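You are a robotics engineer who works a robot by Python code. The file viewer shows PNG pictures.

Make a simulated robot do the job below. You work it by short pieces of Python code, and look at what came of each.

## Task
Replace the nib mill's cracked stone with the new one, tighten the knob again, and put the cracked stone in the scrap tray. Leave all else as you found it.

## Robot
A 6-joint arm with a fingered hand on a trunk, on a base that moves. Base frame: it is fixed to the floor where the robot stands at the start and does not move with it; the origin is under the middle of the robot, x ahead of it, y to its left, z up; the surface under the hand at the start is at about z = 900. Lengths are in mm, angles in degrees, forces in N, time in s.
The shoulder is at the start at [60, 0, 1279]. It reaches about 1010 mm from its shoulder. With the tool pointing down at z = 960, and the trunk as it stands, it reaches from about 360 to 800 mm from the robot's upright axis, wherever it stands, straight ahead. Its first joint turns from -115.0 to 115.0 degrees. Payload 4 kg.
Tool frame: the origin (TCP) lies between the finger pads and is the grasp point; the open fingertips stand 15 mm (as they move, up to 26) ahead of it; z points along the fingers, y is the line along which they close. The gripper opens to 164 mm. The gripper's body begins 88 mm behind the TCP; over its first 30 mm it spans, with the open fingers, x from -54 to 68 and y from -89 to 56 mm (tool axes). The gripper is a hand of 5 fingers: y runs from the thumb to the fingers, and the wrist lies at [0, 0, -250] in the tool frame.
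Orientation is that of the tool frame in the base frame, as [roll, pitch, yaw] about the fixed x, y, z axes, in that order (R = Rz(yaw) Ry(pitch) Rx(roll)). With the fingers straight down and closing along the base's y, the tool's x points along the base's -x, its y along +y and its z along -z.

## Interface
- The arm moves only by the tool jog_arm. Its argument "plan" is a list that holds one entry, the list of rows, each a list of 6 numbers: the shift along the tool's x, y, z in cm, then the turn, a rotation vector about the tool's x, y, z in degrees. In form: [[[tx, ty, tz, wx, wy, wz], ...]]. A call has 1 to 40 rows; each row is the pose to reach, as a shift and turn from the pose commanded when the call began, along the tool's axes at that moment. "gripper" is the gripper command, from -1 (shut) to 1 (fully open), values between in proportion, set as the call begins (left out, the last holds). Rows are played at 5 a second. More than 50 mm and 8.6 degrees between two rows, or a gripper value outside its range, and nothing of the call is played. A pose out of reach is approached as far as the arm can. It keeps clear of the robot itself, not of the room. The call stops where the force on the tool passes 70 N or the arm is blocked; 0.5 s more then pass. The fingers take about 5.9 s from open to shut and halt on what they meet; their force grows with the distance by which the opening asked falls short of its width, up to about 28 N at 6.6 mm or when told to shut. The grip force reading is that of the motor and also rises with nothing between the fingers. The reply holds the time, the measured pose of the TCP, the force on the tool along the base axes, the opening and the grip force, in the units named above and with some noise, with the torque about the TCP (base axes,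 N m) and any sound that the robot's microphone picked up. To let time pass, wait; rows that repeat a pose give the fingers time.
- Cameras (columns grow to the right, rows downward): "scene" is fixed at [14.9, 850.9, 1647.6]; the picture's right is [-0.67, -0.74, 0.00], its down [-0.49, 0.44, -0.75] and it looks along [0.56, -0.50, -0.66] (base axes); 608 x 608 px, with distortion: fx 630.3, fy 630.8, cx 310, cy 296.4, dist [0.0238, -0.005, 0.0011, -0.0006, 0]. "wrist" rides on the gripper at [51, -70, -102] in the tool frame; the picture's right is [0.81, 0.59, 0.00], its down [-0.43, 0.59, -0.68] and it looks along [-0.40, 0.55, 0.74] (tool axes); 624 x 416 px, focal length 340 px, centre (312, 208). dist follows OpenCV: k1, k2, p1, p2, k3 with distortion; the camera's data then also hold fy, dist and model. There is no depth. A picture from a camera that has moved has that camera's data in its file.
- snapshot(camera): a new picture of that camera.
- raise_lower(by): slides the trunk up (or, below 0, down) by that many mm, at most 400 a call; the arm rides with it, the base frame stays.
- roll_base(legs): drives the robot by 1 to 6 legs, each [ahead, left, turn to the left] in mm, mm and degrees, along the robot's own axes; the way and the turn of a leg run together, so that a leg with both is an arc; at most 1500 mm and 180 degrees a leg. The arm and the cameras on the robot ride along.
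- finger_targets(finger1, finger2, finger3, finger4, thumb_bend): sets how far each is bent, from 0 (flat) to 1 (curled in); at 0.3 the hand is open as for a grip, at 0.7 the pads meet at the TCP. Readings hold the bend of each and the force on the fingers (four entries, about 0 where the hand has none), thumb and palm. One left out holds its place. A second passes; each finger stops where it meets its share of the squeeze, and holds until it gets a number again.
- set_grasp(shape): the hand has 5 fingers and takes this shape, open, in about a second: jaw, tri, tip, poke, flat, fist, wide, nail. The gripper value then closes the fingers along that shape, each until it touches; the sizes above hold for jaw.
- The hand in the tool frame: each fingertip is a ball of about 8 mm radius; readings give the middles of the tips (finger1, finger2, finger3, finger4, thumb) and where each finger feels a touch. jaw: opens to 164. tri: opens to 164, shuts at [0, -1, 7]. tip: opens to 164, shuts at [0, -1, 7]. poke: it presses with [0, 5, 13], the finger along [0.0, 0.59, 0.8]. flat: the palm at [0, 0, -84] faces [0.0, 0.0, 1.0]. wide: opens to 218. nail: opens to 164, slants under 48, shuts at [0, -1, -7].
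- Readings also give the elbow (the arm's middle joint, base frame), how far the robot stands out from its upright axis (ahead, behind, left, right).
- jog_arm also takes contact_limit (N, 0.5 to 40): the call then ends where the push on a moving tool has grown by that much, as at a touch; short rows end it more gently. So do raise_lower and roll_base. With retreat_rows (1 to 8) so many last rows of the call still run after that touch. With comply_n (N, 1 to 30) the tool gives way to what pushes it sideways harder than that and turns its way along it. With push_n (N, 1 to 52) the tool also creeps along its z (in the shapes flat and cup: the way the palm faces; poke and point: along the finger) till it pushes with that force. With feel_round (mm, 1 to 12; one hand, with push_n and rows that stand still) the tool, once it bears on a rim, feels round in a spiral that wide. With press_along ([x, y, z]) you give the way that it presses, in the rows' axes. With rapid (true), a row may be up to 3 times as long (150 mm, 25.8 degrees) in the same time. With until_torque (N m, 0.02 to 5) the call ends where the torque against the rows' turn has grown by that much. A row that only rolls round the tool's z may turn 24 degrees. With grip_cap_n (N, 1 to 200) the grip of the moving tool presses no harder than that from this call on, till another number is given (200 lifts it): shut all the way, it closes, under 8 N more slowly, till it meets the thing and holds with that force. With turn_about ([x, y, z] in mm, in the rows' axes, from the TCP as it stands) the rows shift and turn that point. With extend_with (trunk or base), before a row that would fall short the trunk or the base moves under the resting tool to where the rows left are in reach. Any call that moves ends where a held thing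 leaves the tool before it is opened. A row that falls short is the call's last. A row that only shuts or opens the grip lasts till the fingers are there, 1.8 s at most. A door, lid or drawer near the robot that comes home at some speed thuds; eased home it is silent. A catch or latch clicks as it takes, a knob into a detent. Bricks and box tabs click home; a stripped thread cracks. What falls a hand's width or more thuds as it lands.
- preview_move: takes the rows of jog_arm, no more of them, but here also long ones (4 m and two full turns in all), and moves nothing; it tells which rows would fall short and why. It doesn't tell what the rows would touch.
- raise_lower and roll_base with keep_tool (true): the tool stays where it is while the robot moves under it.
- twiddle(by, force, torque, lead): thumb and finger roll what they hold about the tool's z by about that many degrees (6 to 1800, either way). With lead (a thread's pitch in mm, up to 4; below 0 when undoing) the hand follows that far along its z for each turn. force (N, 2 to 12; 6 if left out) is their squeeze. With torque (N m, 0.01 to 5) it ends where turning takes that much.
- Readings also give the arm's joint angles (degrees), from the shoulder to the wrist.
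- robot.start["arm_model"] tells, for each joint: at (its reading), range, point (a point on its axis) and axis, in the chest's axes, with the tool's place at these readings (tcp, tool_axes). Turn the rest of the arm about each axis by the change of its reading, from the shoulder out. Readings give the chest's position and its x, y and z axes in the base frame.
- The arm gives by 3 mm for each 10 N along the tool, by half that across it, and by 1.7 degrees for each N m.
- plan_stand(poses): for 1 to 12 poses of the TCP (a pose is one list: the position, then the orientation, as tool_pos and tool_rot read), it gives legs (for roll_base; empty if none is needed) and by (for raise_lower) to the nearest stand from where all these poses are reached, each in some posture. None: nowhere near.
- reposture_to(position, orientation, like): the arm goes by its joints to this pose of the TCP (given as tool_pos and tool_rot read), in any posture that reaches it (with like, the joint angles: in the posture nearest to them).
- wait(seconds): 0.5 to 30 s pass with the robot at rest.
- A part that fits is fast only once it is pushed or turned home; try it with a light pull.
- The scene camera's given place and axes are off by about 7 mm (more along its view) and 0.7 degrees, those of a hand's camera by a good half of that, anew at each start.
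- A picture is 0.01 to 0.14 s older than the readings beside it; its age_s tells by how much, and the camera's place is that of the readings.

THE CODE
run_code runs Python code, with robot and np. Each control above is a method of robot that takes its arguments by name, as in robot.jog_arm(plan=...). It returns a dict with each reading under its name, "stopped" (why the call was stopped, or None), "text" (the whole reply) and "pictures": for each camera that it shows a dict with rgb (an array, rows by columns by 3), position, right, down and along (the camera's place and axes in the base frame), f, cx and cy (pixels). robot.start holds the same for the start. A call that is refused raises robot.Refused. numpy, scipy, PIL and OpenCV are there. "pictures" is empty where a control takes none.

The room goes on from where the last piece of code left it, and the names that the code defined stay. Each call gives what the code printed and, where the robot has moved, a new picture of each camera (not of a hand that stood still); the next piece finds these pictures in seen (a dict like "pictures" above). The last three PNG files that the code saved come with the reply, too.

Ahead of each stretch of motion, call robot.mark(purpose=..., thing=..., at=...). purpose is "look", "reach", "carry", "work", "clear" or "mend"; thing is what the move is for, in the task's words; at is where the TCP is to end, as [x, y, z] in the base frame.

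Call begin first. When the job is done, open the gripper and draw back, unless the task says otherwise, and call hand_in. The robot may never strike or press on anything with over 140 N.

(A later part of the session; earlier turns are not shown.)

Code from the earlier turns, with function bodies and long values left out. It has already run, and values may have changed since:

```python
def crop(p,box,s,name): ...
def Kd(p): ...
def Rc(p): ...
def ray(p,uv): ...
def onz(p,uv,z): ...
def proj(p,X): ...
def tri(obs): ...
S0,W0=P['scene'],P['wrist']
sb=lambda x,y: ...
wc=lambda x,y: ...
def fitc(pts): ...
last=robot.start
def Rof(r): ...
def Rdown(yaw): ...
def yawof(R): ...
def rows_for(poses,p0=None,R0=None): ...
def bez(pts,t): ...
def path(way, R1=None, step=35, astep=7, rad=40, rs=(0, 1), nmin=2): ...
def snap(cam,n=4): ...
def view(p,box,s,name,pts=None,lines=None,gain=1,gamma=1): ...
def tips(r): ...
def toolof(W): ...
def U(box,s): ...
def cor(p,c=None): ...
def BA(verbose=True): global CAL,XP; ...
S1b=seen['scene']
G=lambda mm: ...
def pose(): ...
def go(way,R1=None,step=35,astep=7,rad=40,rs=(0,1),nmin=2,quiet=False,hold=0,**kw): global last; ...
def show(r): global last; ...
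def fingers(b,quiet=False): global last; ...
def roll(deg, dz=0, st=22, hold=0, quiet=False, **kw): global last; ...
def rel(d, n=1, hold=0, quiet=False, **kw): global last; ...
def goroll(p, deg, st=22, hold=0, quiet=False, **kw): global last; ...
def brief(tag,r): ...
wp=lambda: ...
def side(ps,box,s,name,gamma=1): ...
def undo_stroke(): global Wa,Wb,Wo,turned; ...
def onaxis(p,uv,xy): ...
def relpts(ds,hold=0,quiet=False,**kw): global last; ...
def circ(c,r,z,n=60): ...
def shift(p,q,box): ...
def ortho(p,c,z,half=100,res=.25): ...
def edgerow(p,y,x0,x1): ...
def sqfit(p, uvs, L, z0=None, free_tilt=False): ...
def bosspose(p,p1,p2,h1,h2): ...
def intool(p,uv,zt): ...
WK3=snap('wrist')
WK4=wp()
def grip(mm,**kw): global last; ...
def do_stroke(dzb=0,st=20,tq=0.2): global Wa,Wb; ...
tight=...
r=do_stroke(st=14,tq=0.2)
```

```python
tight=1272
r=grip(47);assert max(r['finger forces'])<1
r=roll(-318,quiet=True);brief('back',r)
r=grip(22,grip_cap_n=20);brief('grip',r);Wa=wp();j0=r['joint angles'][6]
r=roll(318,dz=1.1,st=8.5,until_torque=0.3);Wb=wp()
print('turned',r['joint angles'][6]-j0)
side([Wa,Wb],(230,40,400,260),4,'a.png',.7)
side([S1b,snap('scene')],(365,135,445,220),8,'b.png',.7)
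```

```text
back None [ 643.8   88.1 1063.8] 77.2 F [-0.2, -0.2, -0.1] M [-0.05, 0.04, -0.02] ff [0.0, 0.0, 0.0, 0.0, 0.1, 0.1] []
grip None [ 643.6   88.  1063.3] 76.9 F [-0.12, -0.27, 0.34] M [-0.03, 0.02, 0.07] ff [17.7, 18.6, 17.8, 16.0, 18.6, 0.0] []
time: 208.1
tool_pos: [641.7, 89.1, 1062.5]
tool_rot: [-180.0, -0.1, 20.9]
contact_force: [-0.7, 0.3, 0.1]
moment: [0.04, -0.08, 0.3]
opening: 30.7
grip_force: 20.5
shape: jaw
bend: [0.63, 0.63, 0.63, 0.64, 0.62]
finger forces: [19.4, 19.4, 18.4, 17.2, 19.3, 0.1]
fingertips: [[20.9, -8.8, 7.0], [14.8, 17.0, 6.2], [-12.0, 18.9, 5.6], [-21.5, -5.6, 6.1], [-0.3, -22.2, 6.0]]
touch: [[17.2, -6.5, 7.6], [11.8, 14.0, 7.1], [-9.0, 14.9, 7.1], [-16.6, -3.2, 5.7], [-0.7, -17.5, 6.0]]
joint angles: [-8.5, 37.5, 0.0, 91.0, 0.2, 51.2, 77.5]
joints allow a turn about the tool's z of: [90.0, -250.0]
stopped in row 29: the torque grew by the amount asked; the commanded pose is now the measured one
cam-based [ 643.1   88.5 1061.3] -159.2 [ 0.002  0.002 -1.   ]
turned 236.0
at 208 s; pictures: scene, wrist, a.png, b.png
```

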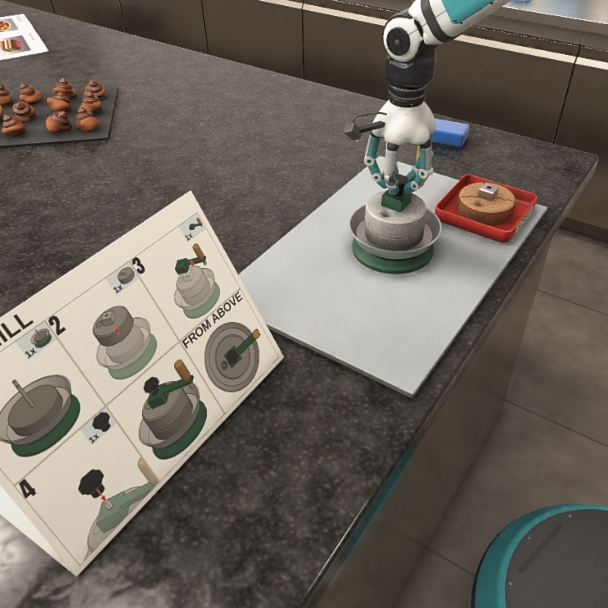

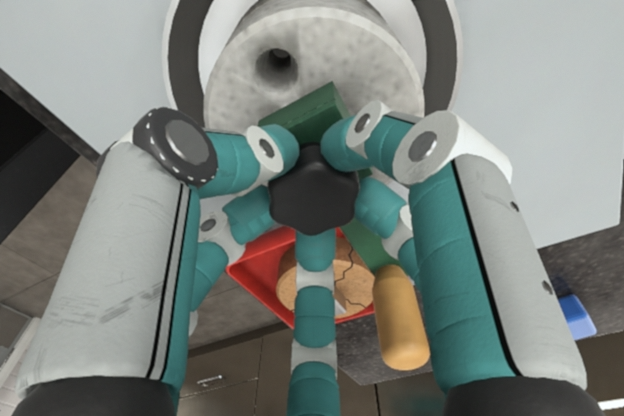

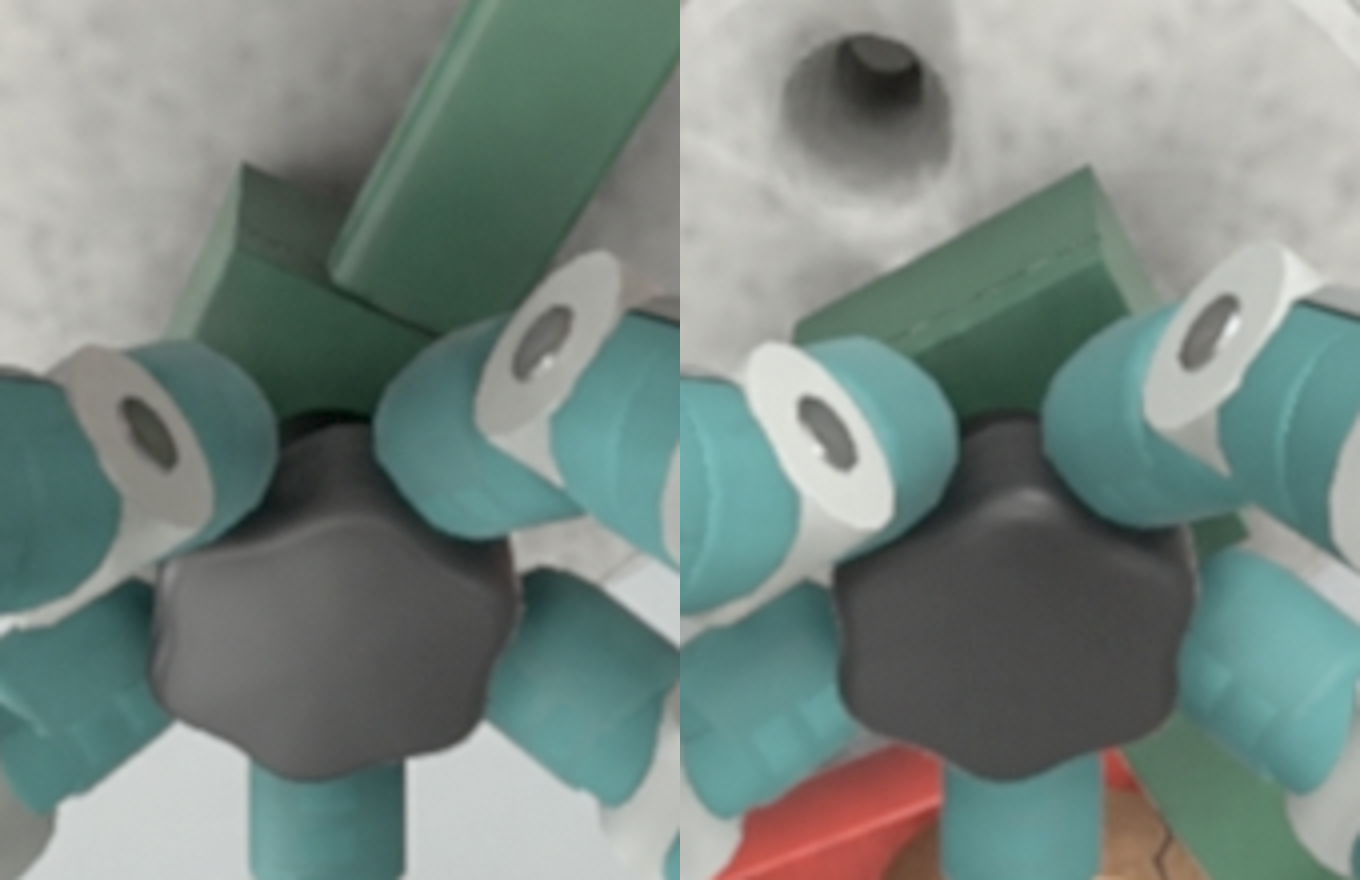

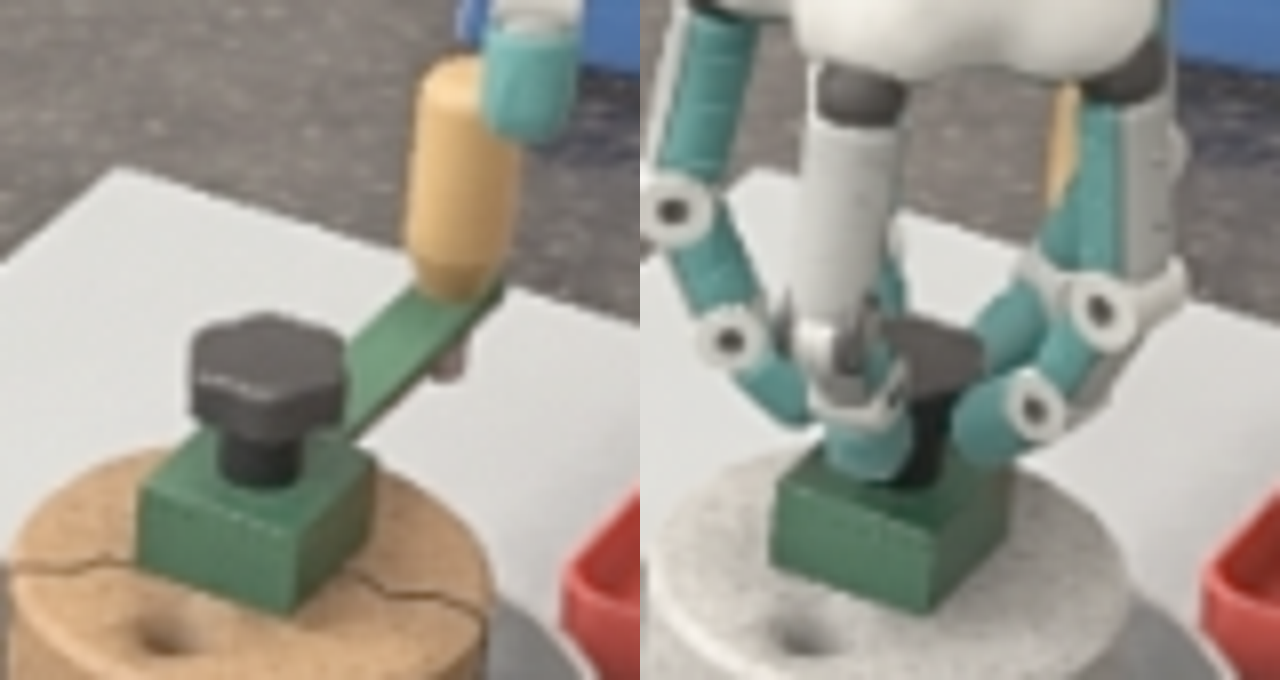

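```python
Wt0=snap('wrist')
r=roll(24,dz=0,st=2,until_torque=0.28,grip_cap_n=24);Wt1=snap('wrist')
print('turned',r['joint angles'][6]-j0)
side([Wt0,Wt1],(230,40,400,260),4,'a.png',.7)
print('mill',shift(S1b,snap('scene'),(345,252,425,278)))
```

```text
time: 210.9
tool_pos: [641.8, 89.2, 1062.4]
tool_rot: [-179.7, -0.4, 11.8]
contact_force: [1.9, 2.0, 0.5]
moment: [0.02, -0.08, 0.5]
opening: 30.8
grip_force: 23.0
shape: jaw
bend: [0.63, 0.63, 0.63, 0.64, 0.62]
finger forces: [21.0, 22.0, 21.8, 19.7, 23.2, 0.0]
fingertips: [[21.3, -7.0, 5.3], [14.4, 17.9, 5.6], [-13.4, 18.4, 6.4], [-20.4, -7.5, 5.3], [-0.3, -22.2, 6.0]]
touch: [[17.2, -6.2, 6.9], [10.1, 13.9, 6.5], [-9.1, 14.9, 6.7], [-16.1, -5.2, 5.8], [-0.3, -17.0, 6.4]]
joint angles: [-8.4, 37.4, 0.0, 91.2, 0.3, 50.9, 86.4]
joints allow a turn about the tool's z of: [80.0, -260.0]
stopped in row 6: the torque grew by the amount asked; the commanded pose is now the measured one
cam-based [ 643.7   87.9 1061.4] -168.1 [ 0.006  0.004 -1.   ]
turned 244.9
mill (0.999, array([-0.058,  0.03 ], dtype=float32))
at 211 s; pictures: scene, wrist, a.png
```

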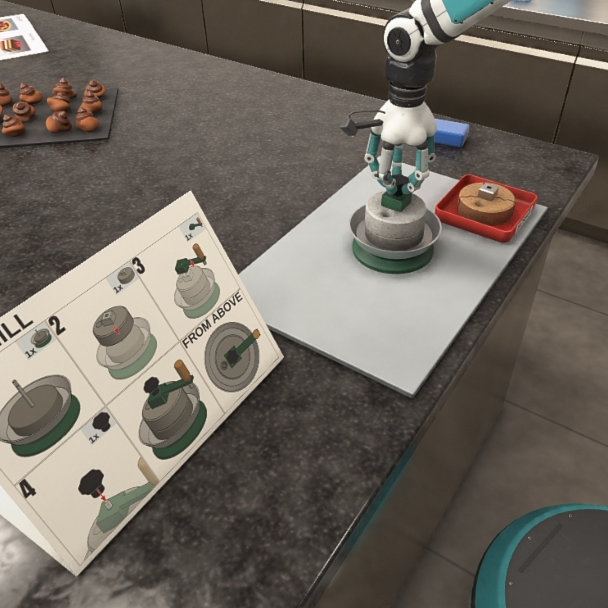

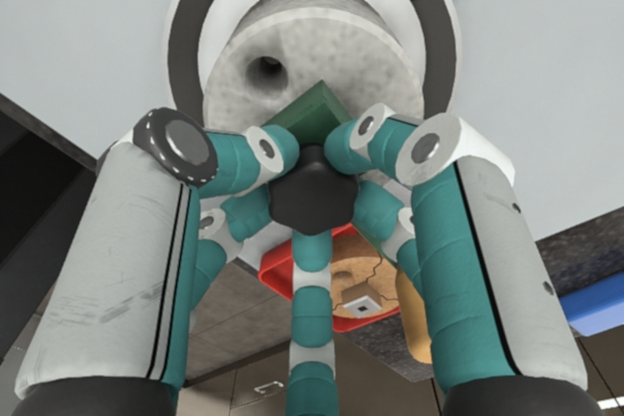

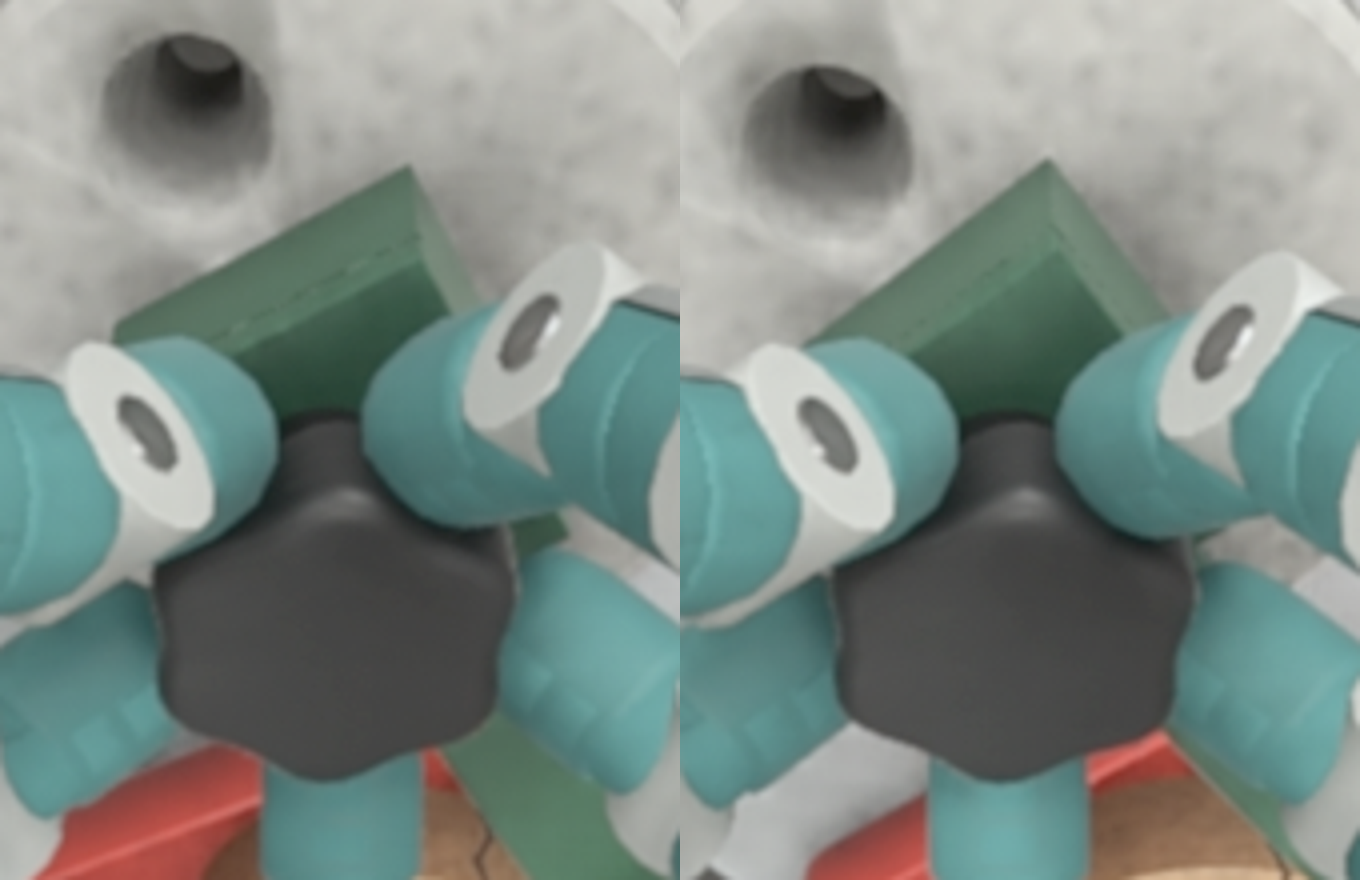

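```python
robot.mark(purpose='clear',thing='knob',at=[620,60,1190])
r=grip(56);brief('open',r);assert max(r['finger forces'])<1
Wf0=snap('wrist')
t,R=pose()
r=go([[t[0],t[1],1150],[620,60,1190]],step=30,rad=30)
Wf=snap('wrist');Sf=snap('scene',8)
side([S1b,Sf],(340,130,460,280),6,'a.png',.8)
side([S0,Sf],(0,0,608,608),1.2,'b.png')
view(Wf,(170,0,470,230),4.5,'c.png',gamma=.8)
```

```text
open None [ 644.4   88.3 1062.8] -169.1 F [0.45, 1.04, 0.71] M [-0.02, -0.01, 0.0] ff [0.1, 0.0, 0.0, 0.0, 0.0, 0.0] []
time: 214.1
tool_pos: [618.9, 60.1, 1190.3]
tool_rot: [-179.8, -0.3, 10.9]
contact_force: [-0.4, -0.6, -1.0]
moment: [-0.02, 0.0, -0.02]
opening: 57.4
grip_force: 0.2
shape: jaw
bend: [0.56, 0.56, 0.56, 0.56, 0.56]
finger forces: [0.0, 0.0, 0.0, 0.0, 0.0, 0.1]
fingertips: [[34.3, -11.1, 6.7], [21.2, 28.5, 6.4], [-20.9, 28.8, 5.9], [-33.5, -11.5, 7.6], [0.4, -36.5, 5.7]]
joint angles: [-5.9, 24.0, 0.0, 92.4, 0.3, 63.2, 84.9]
joints allow a turn about the tool's z of: [80.0, -250.0]
cam-based [ 619.4   59.6 1189.8] -169.1 [ 0.006  0.005 -1.   ]
at 214 s; pictures: scene, wrist, a.png, b.png, c.png
```

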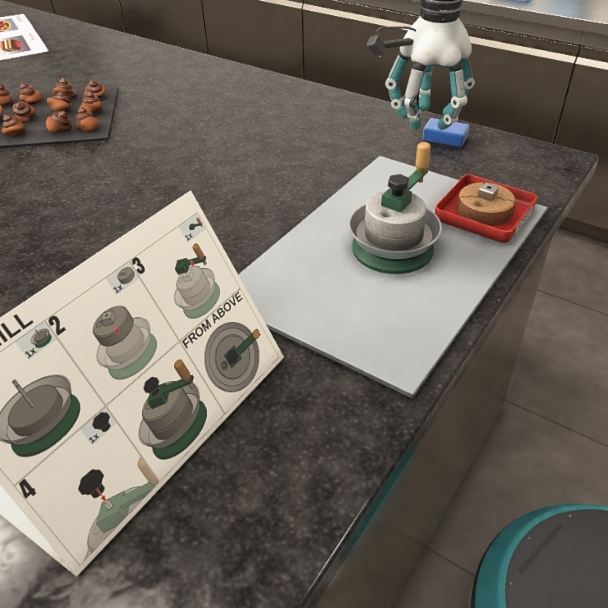

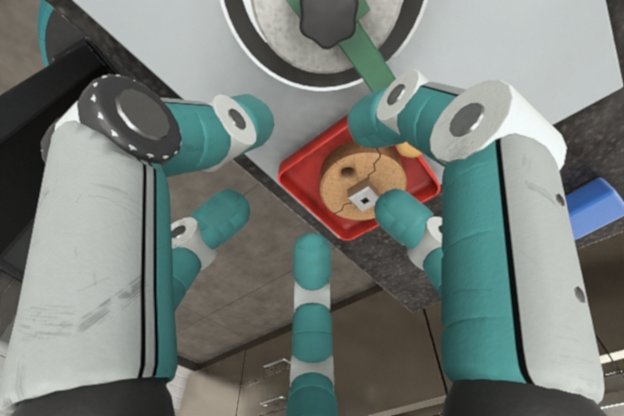

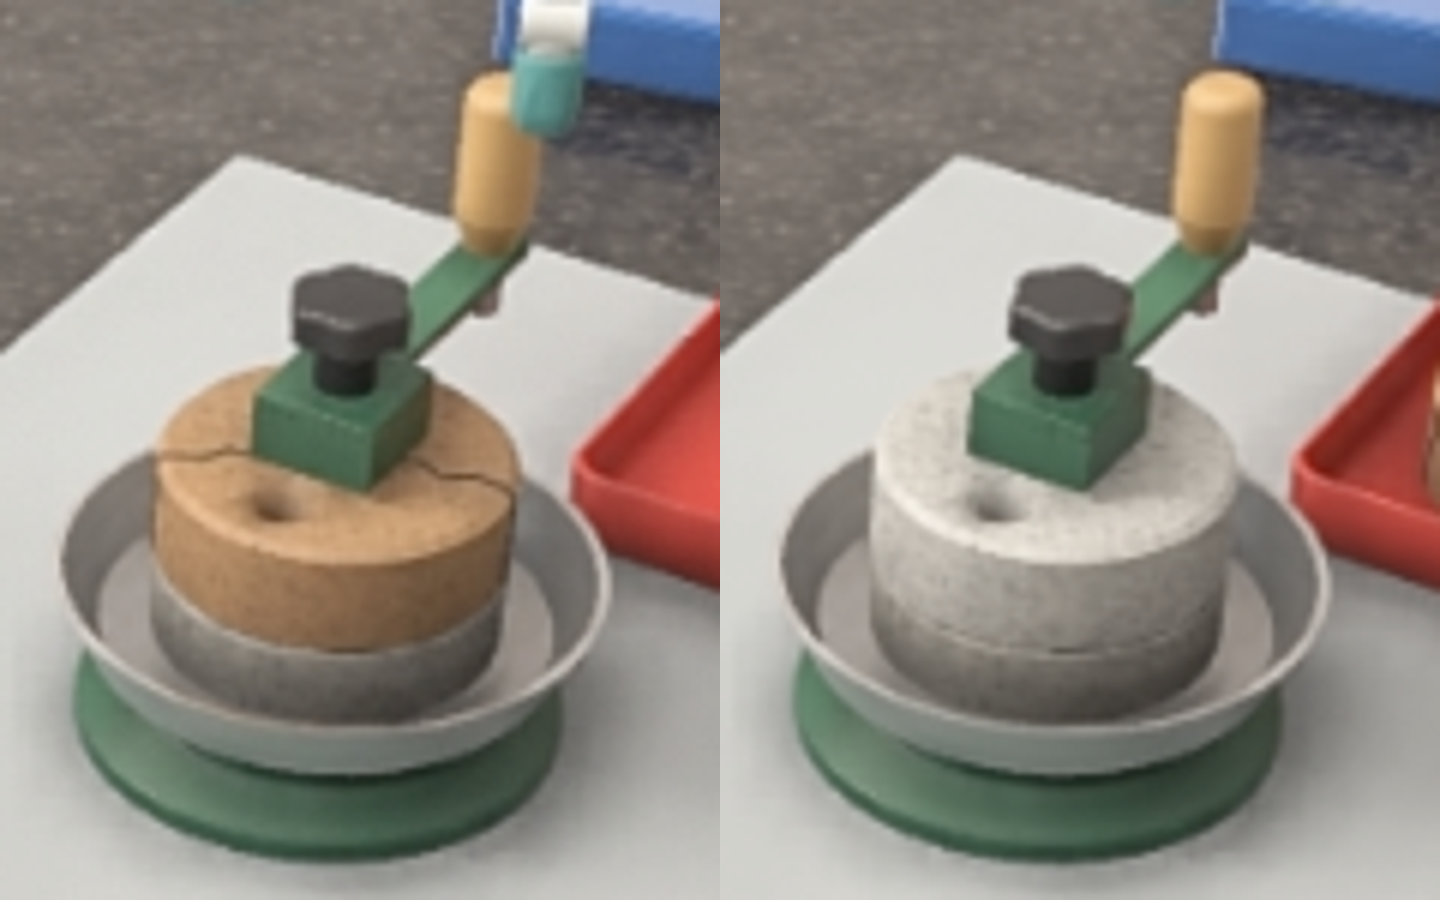

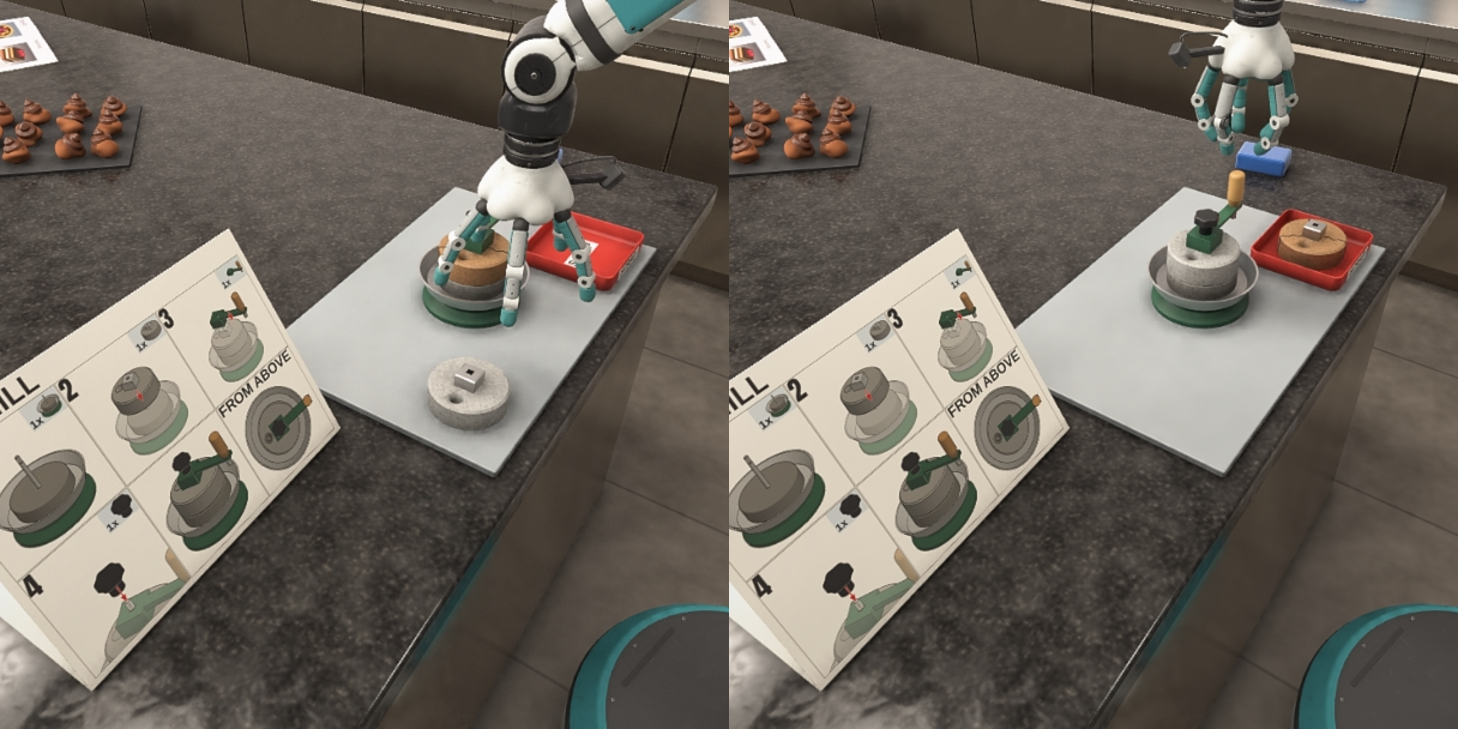

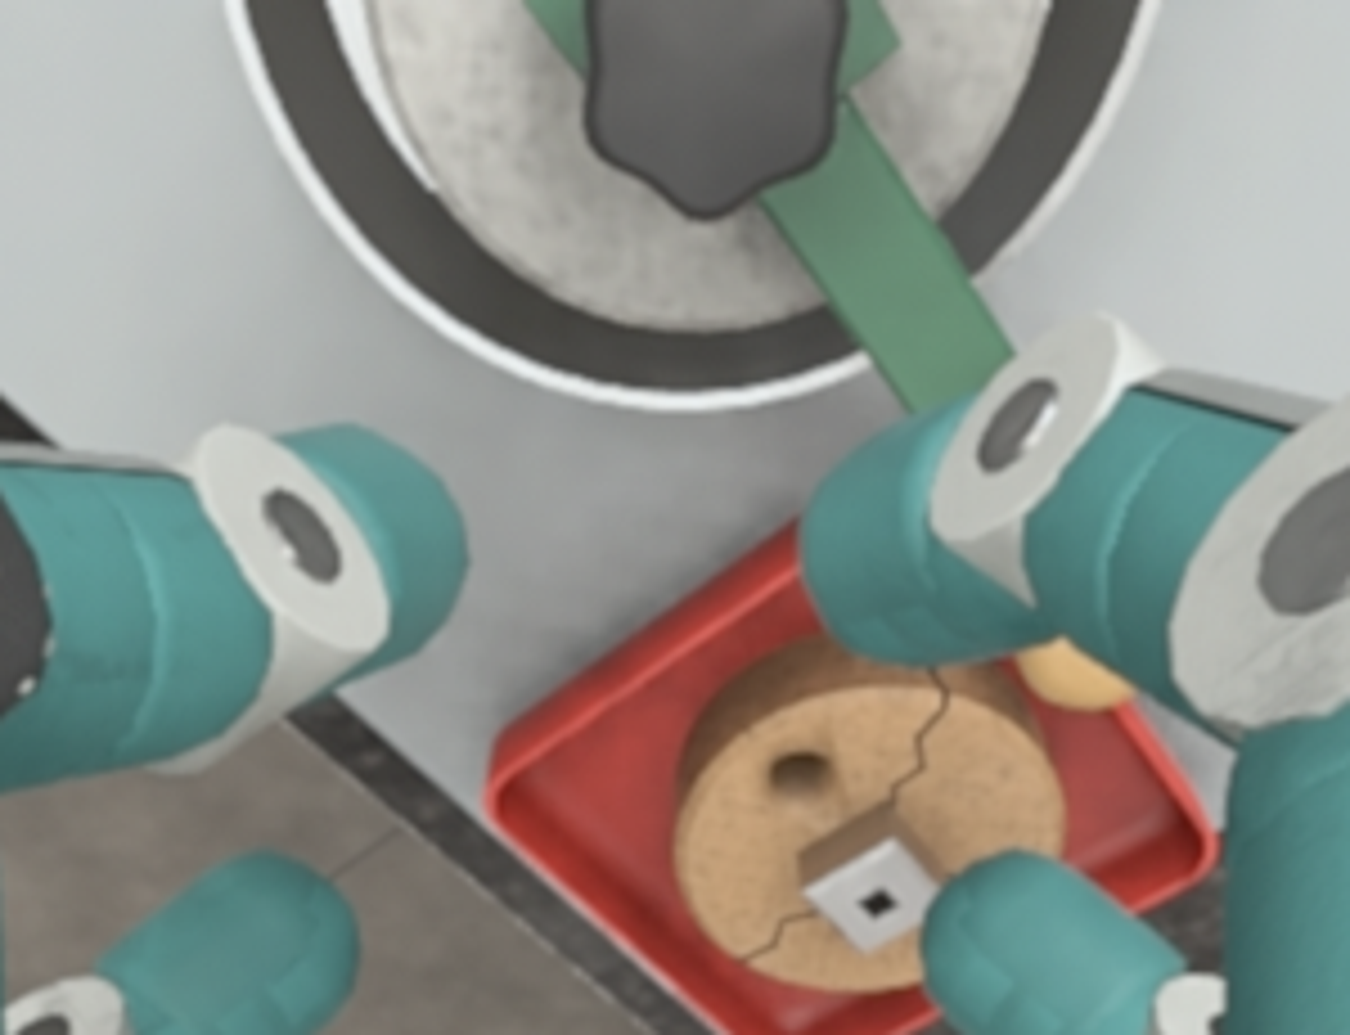

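```python
robot.mark(purpose='clear',thing='nib mill',at=[530,70,1200])
r=go([[530,70,1200]],step=10,gripper=1)
```

```text
time: 216.7
tool_pos: [529.3, 69.9, 1199.2]
tool_rot: [-179.8, -0.3, 10.9]
contact_force: [-0.3, -0.2, -0.6]
moment: [0.0, -0.01, 0.01]
opening: 163.5
grip_force: 0.0
shape: jaw
bend: [0.3, 0.3, 0.3, 0.3, 0.3]
finger forces: [0.0, 0.0, 0.0, 0.0, 0.0, 0.1]
fingertips: [[86.3, -27.7, 7.0], [53.2, 73.2, 5.8], [-52.8, 72.8, 6.7], [-86.0, -28.3, 5.9], [0.1, -90.2, 7.2]]
joint angles: [-8.3, 10.4, 0.0, 109.7, 0.3, 59.5, 87.2]
joints allow a turn about the tool's z of: [80.0, -260.0]
cam-based [ 530.8   70.4 1198.5] -169.1 [ 0.006  0.004 -1.   ]
at 217 s; pictures: scene, wrist
```

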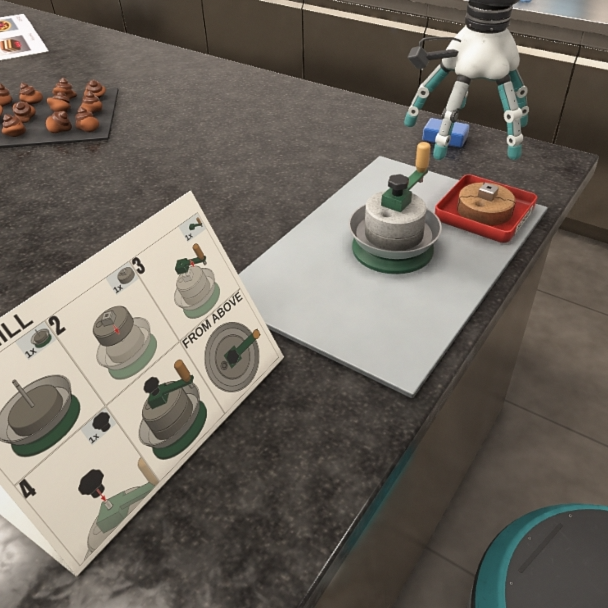

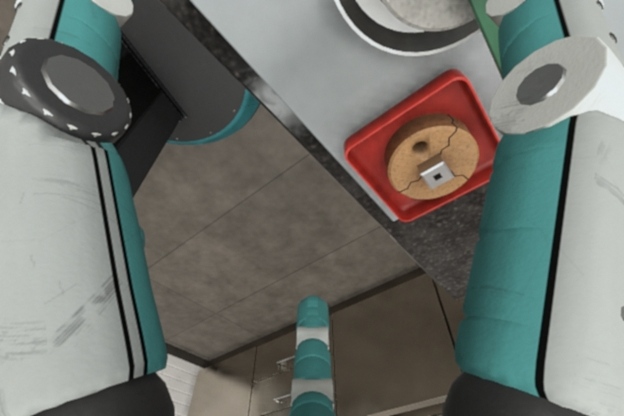

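Request:
hand_in()

```text
Handed in.
```

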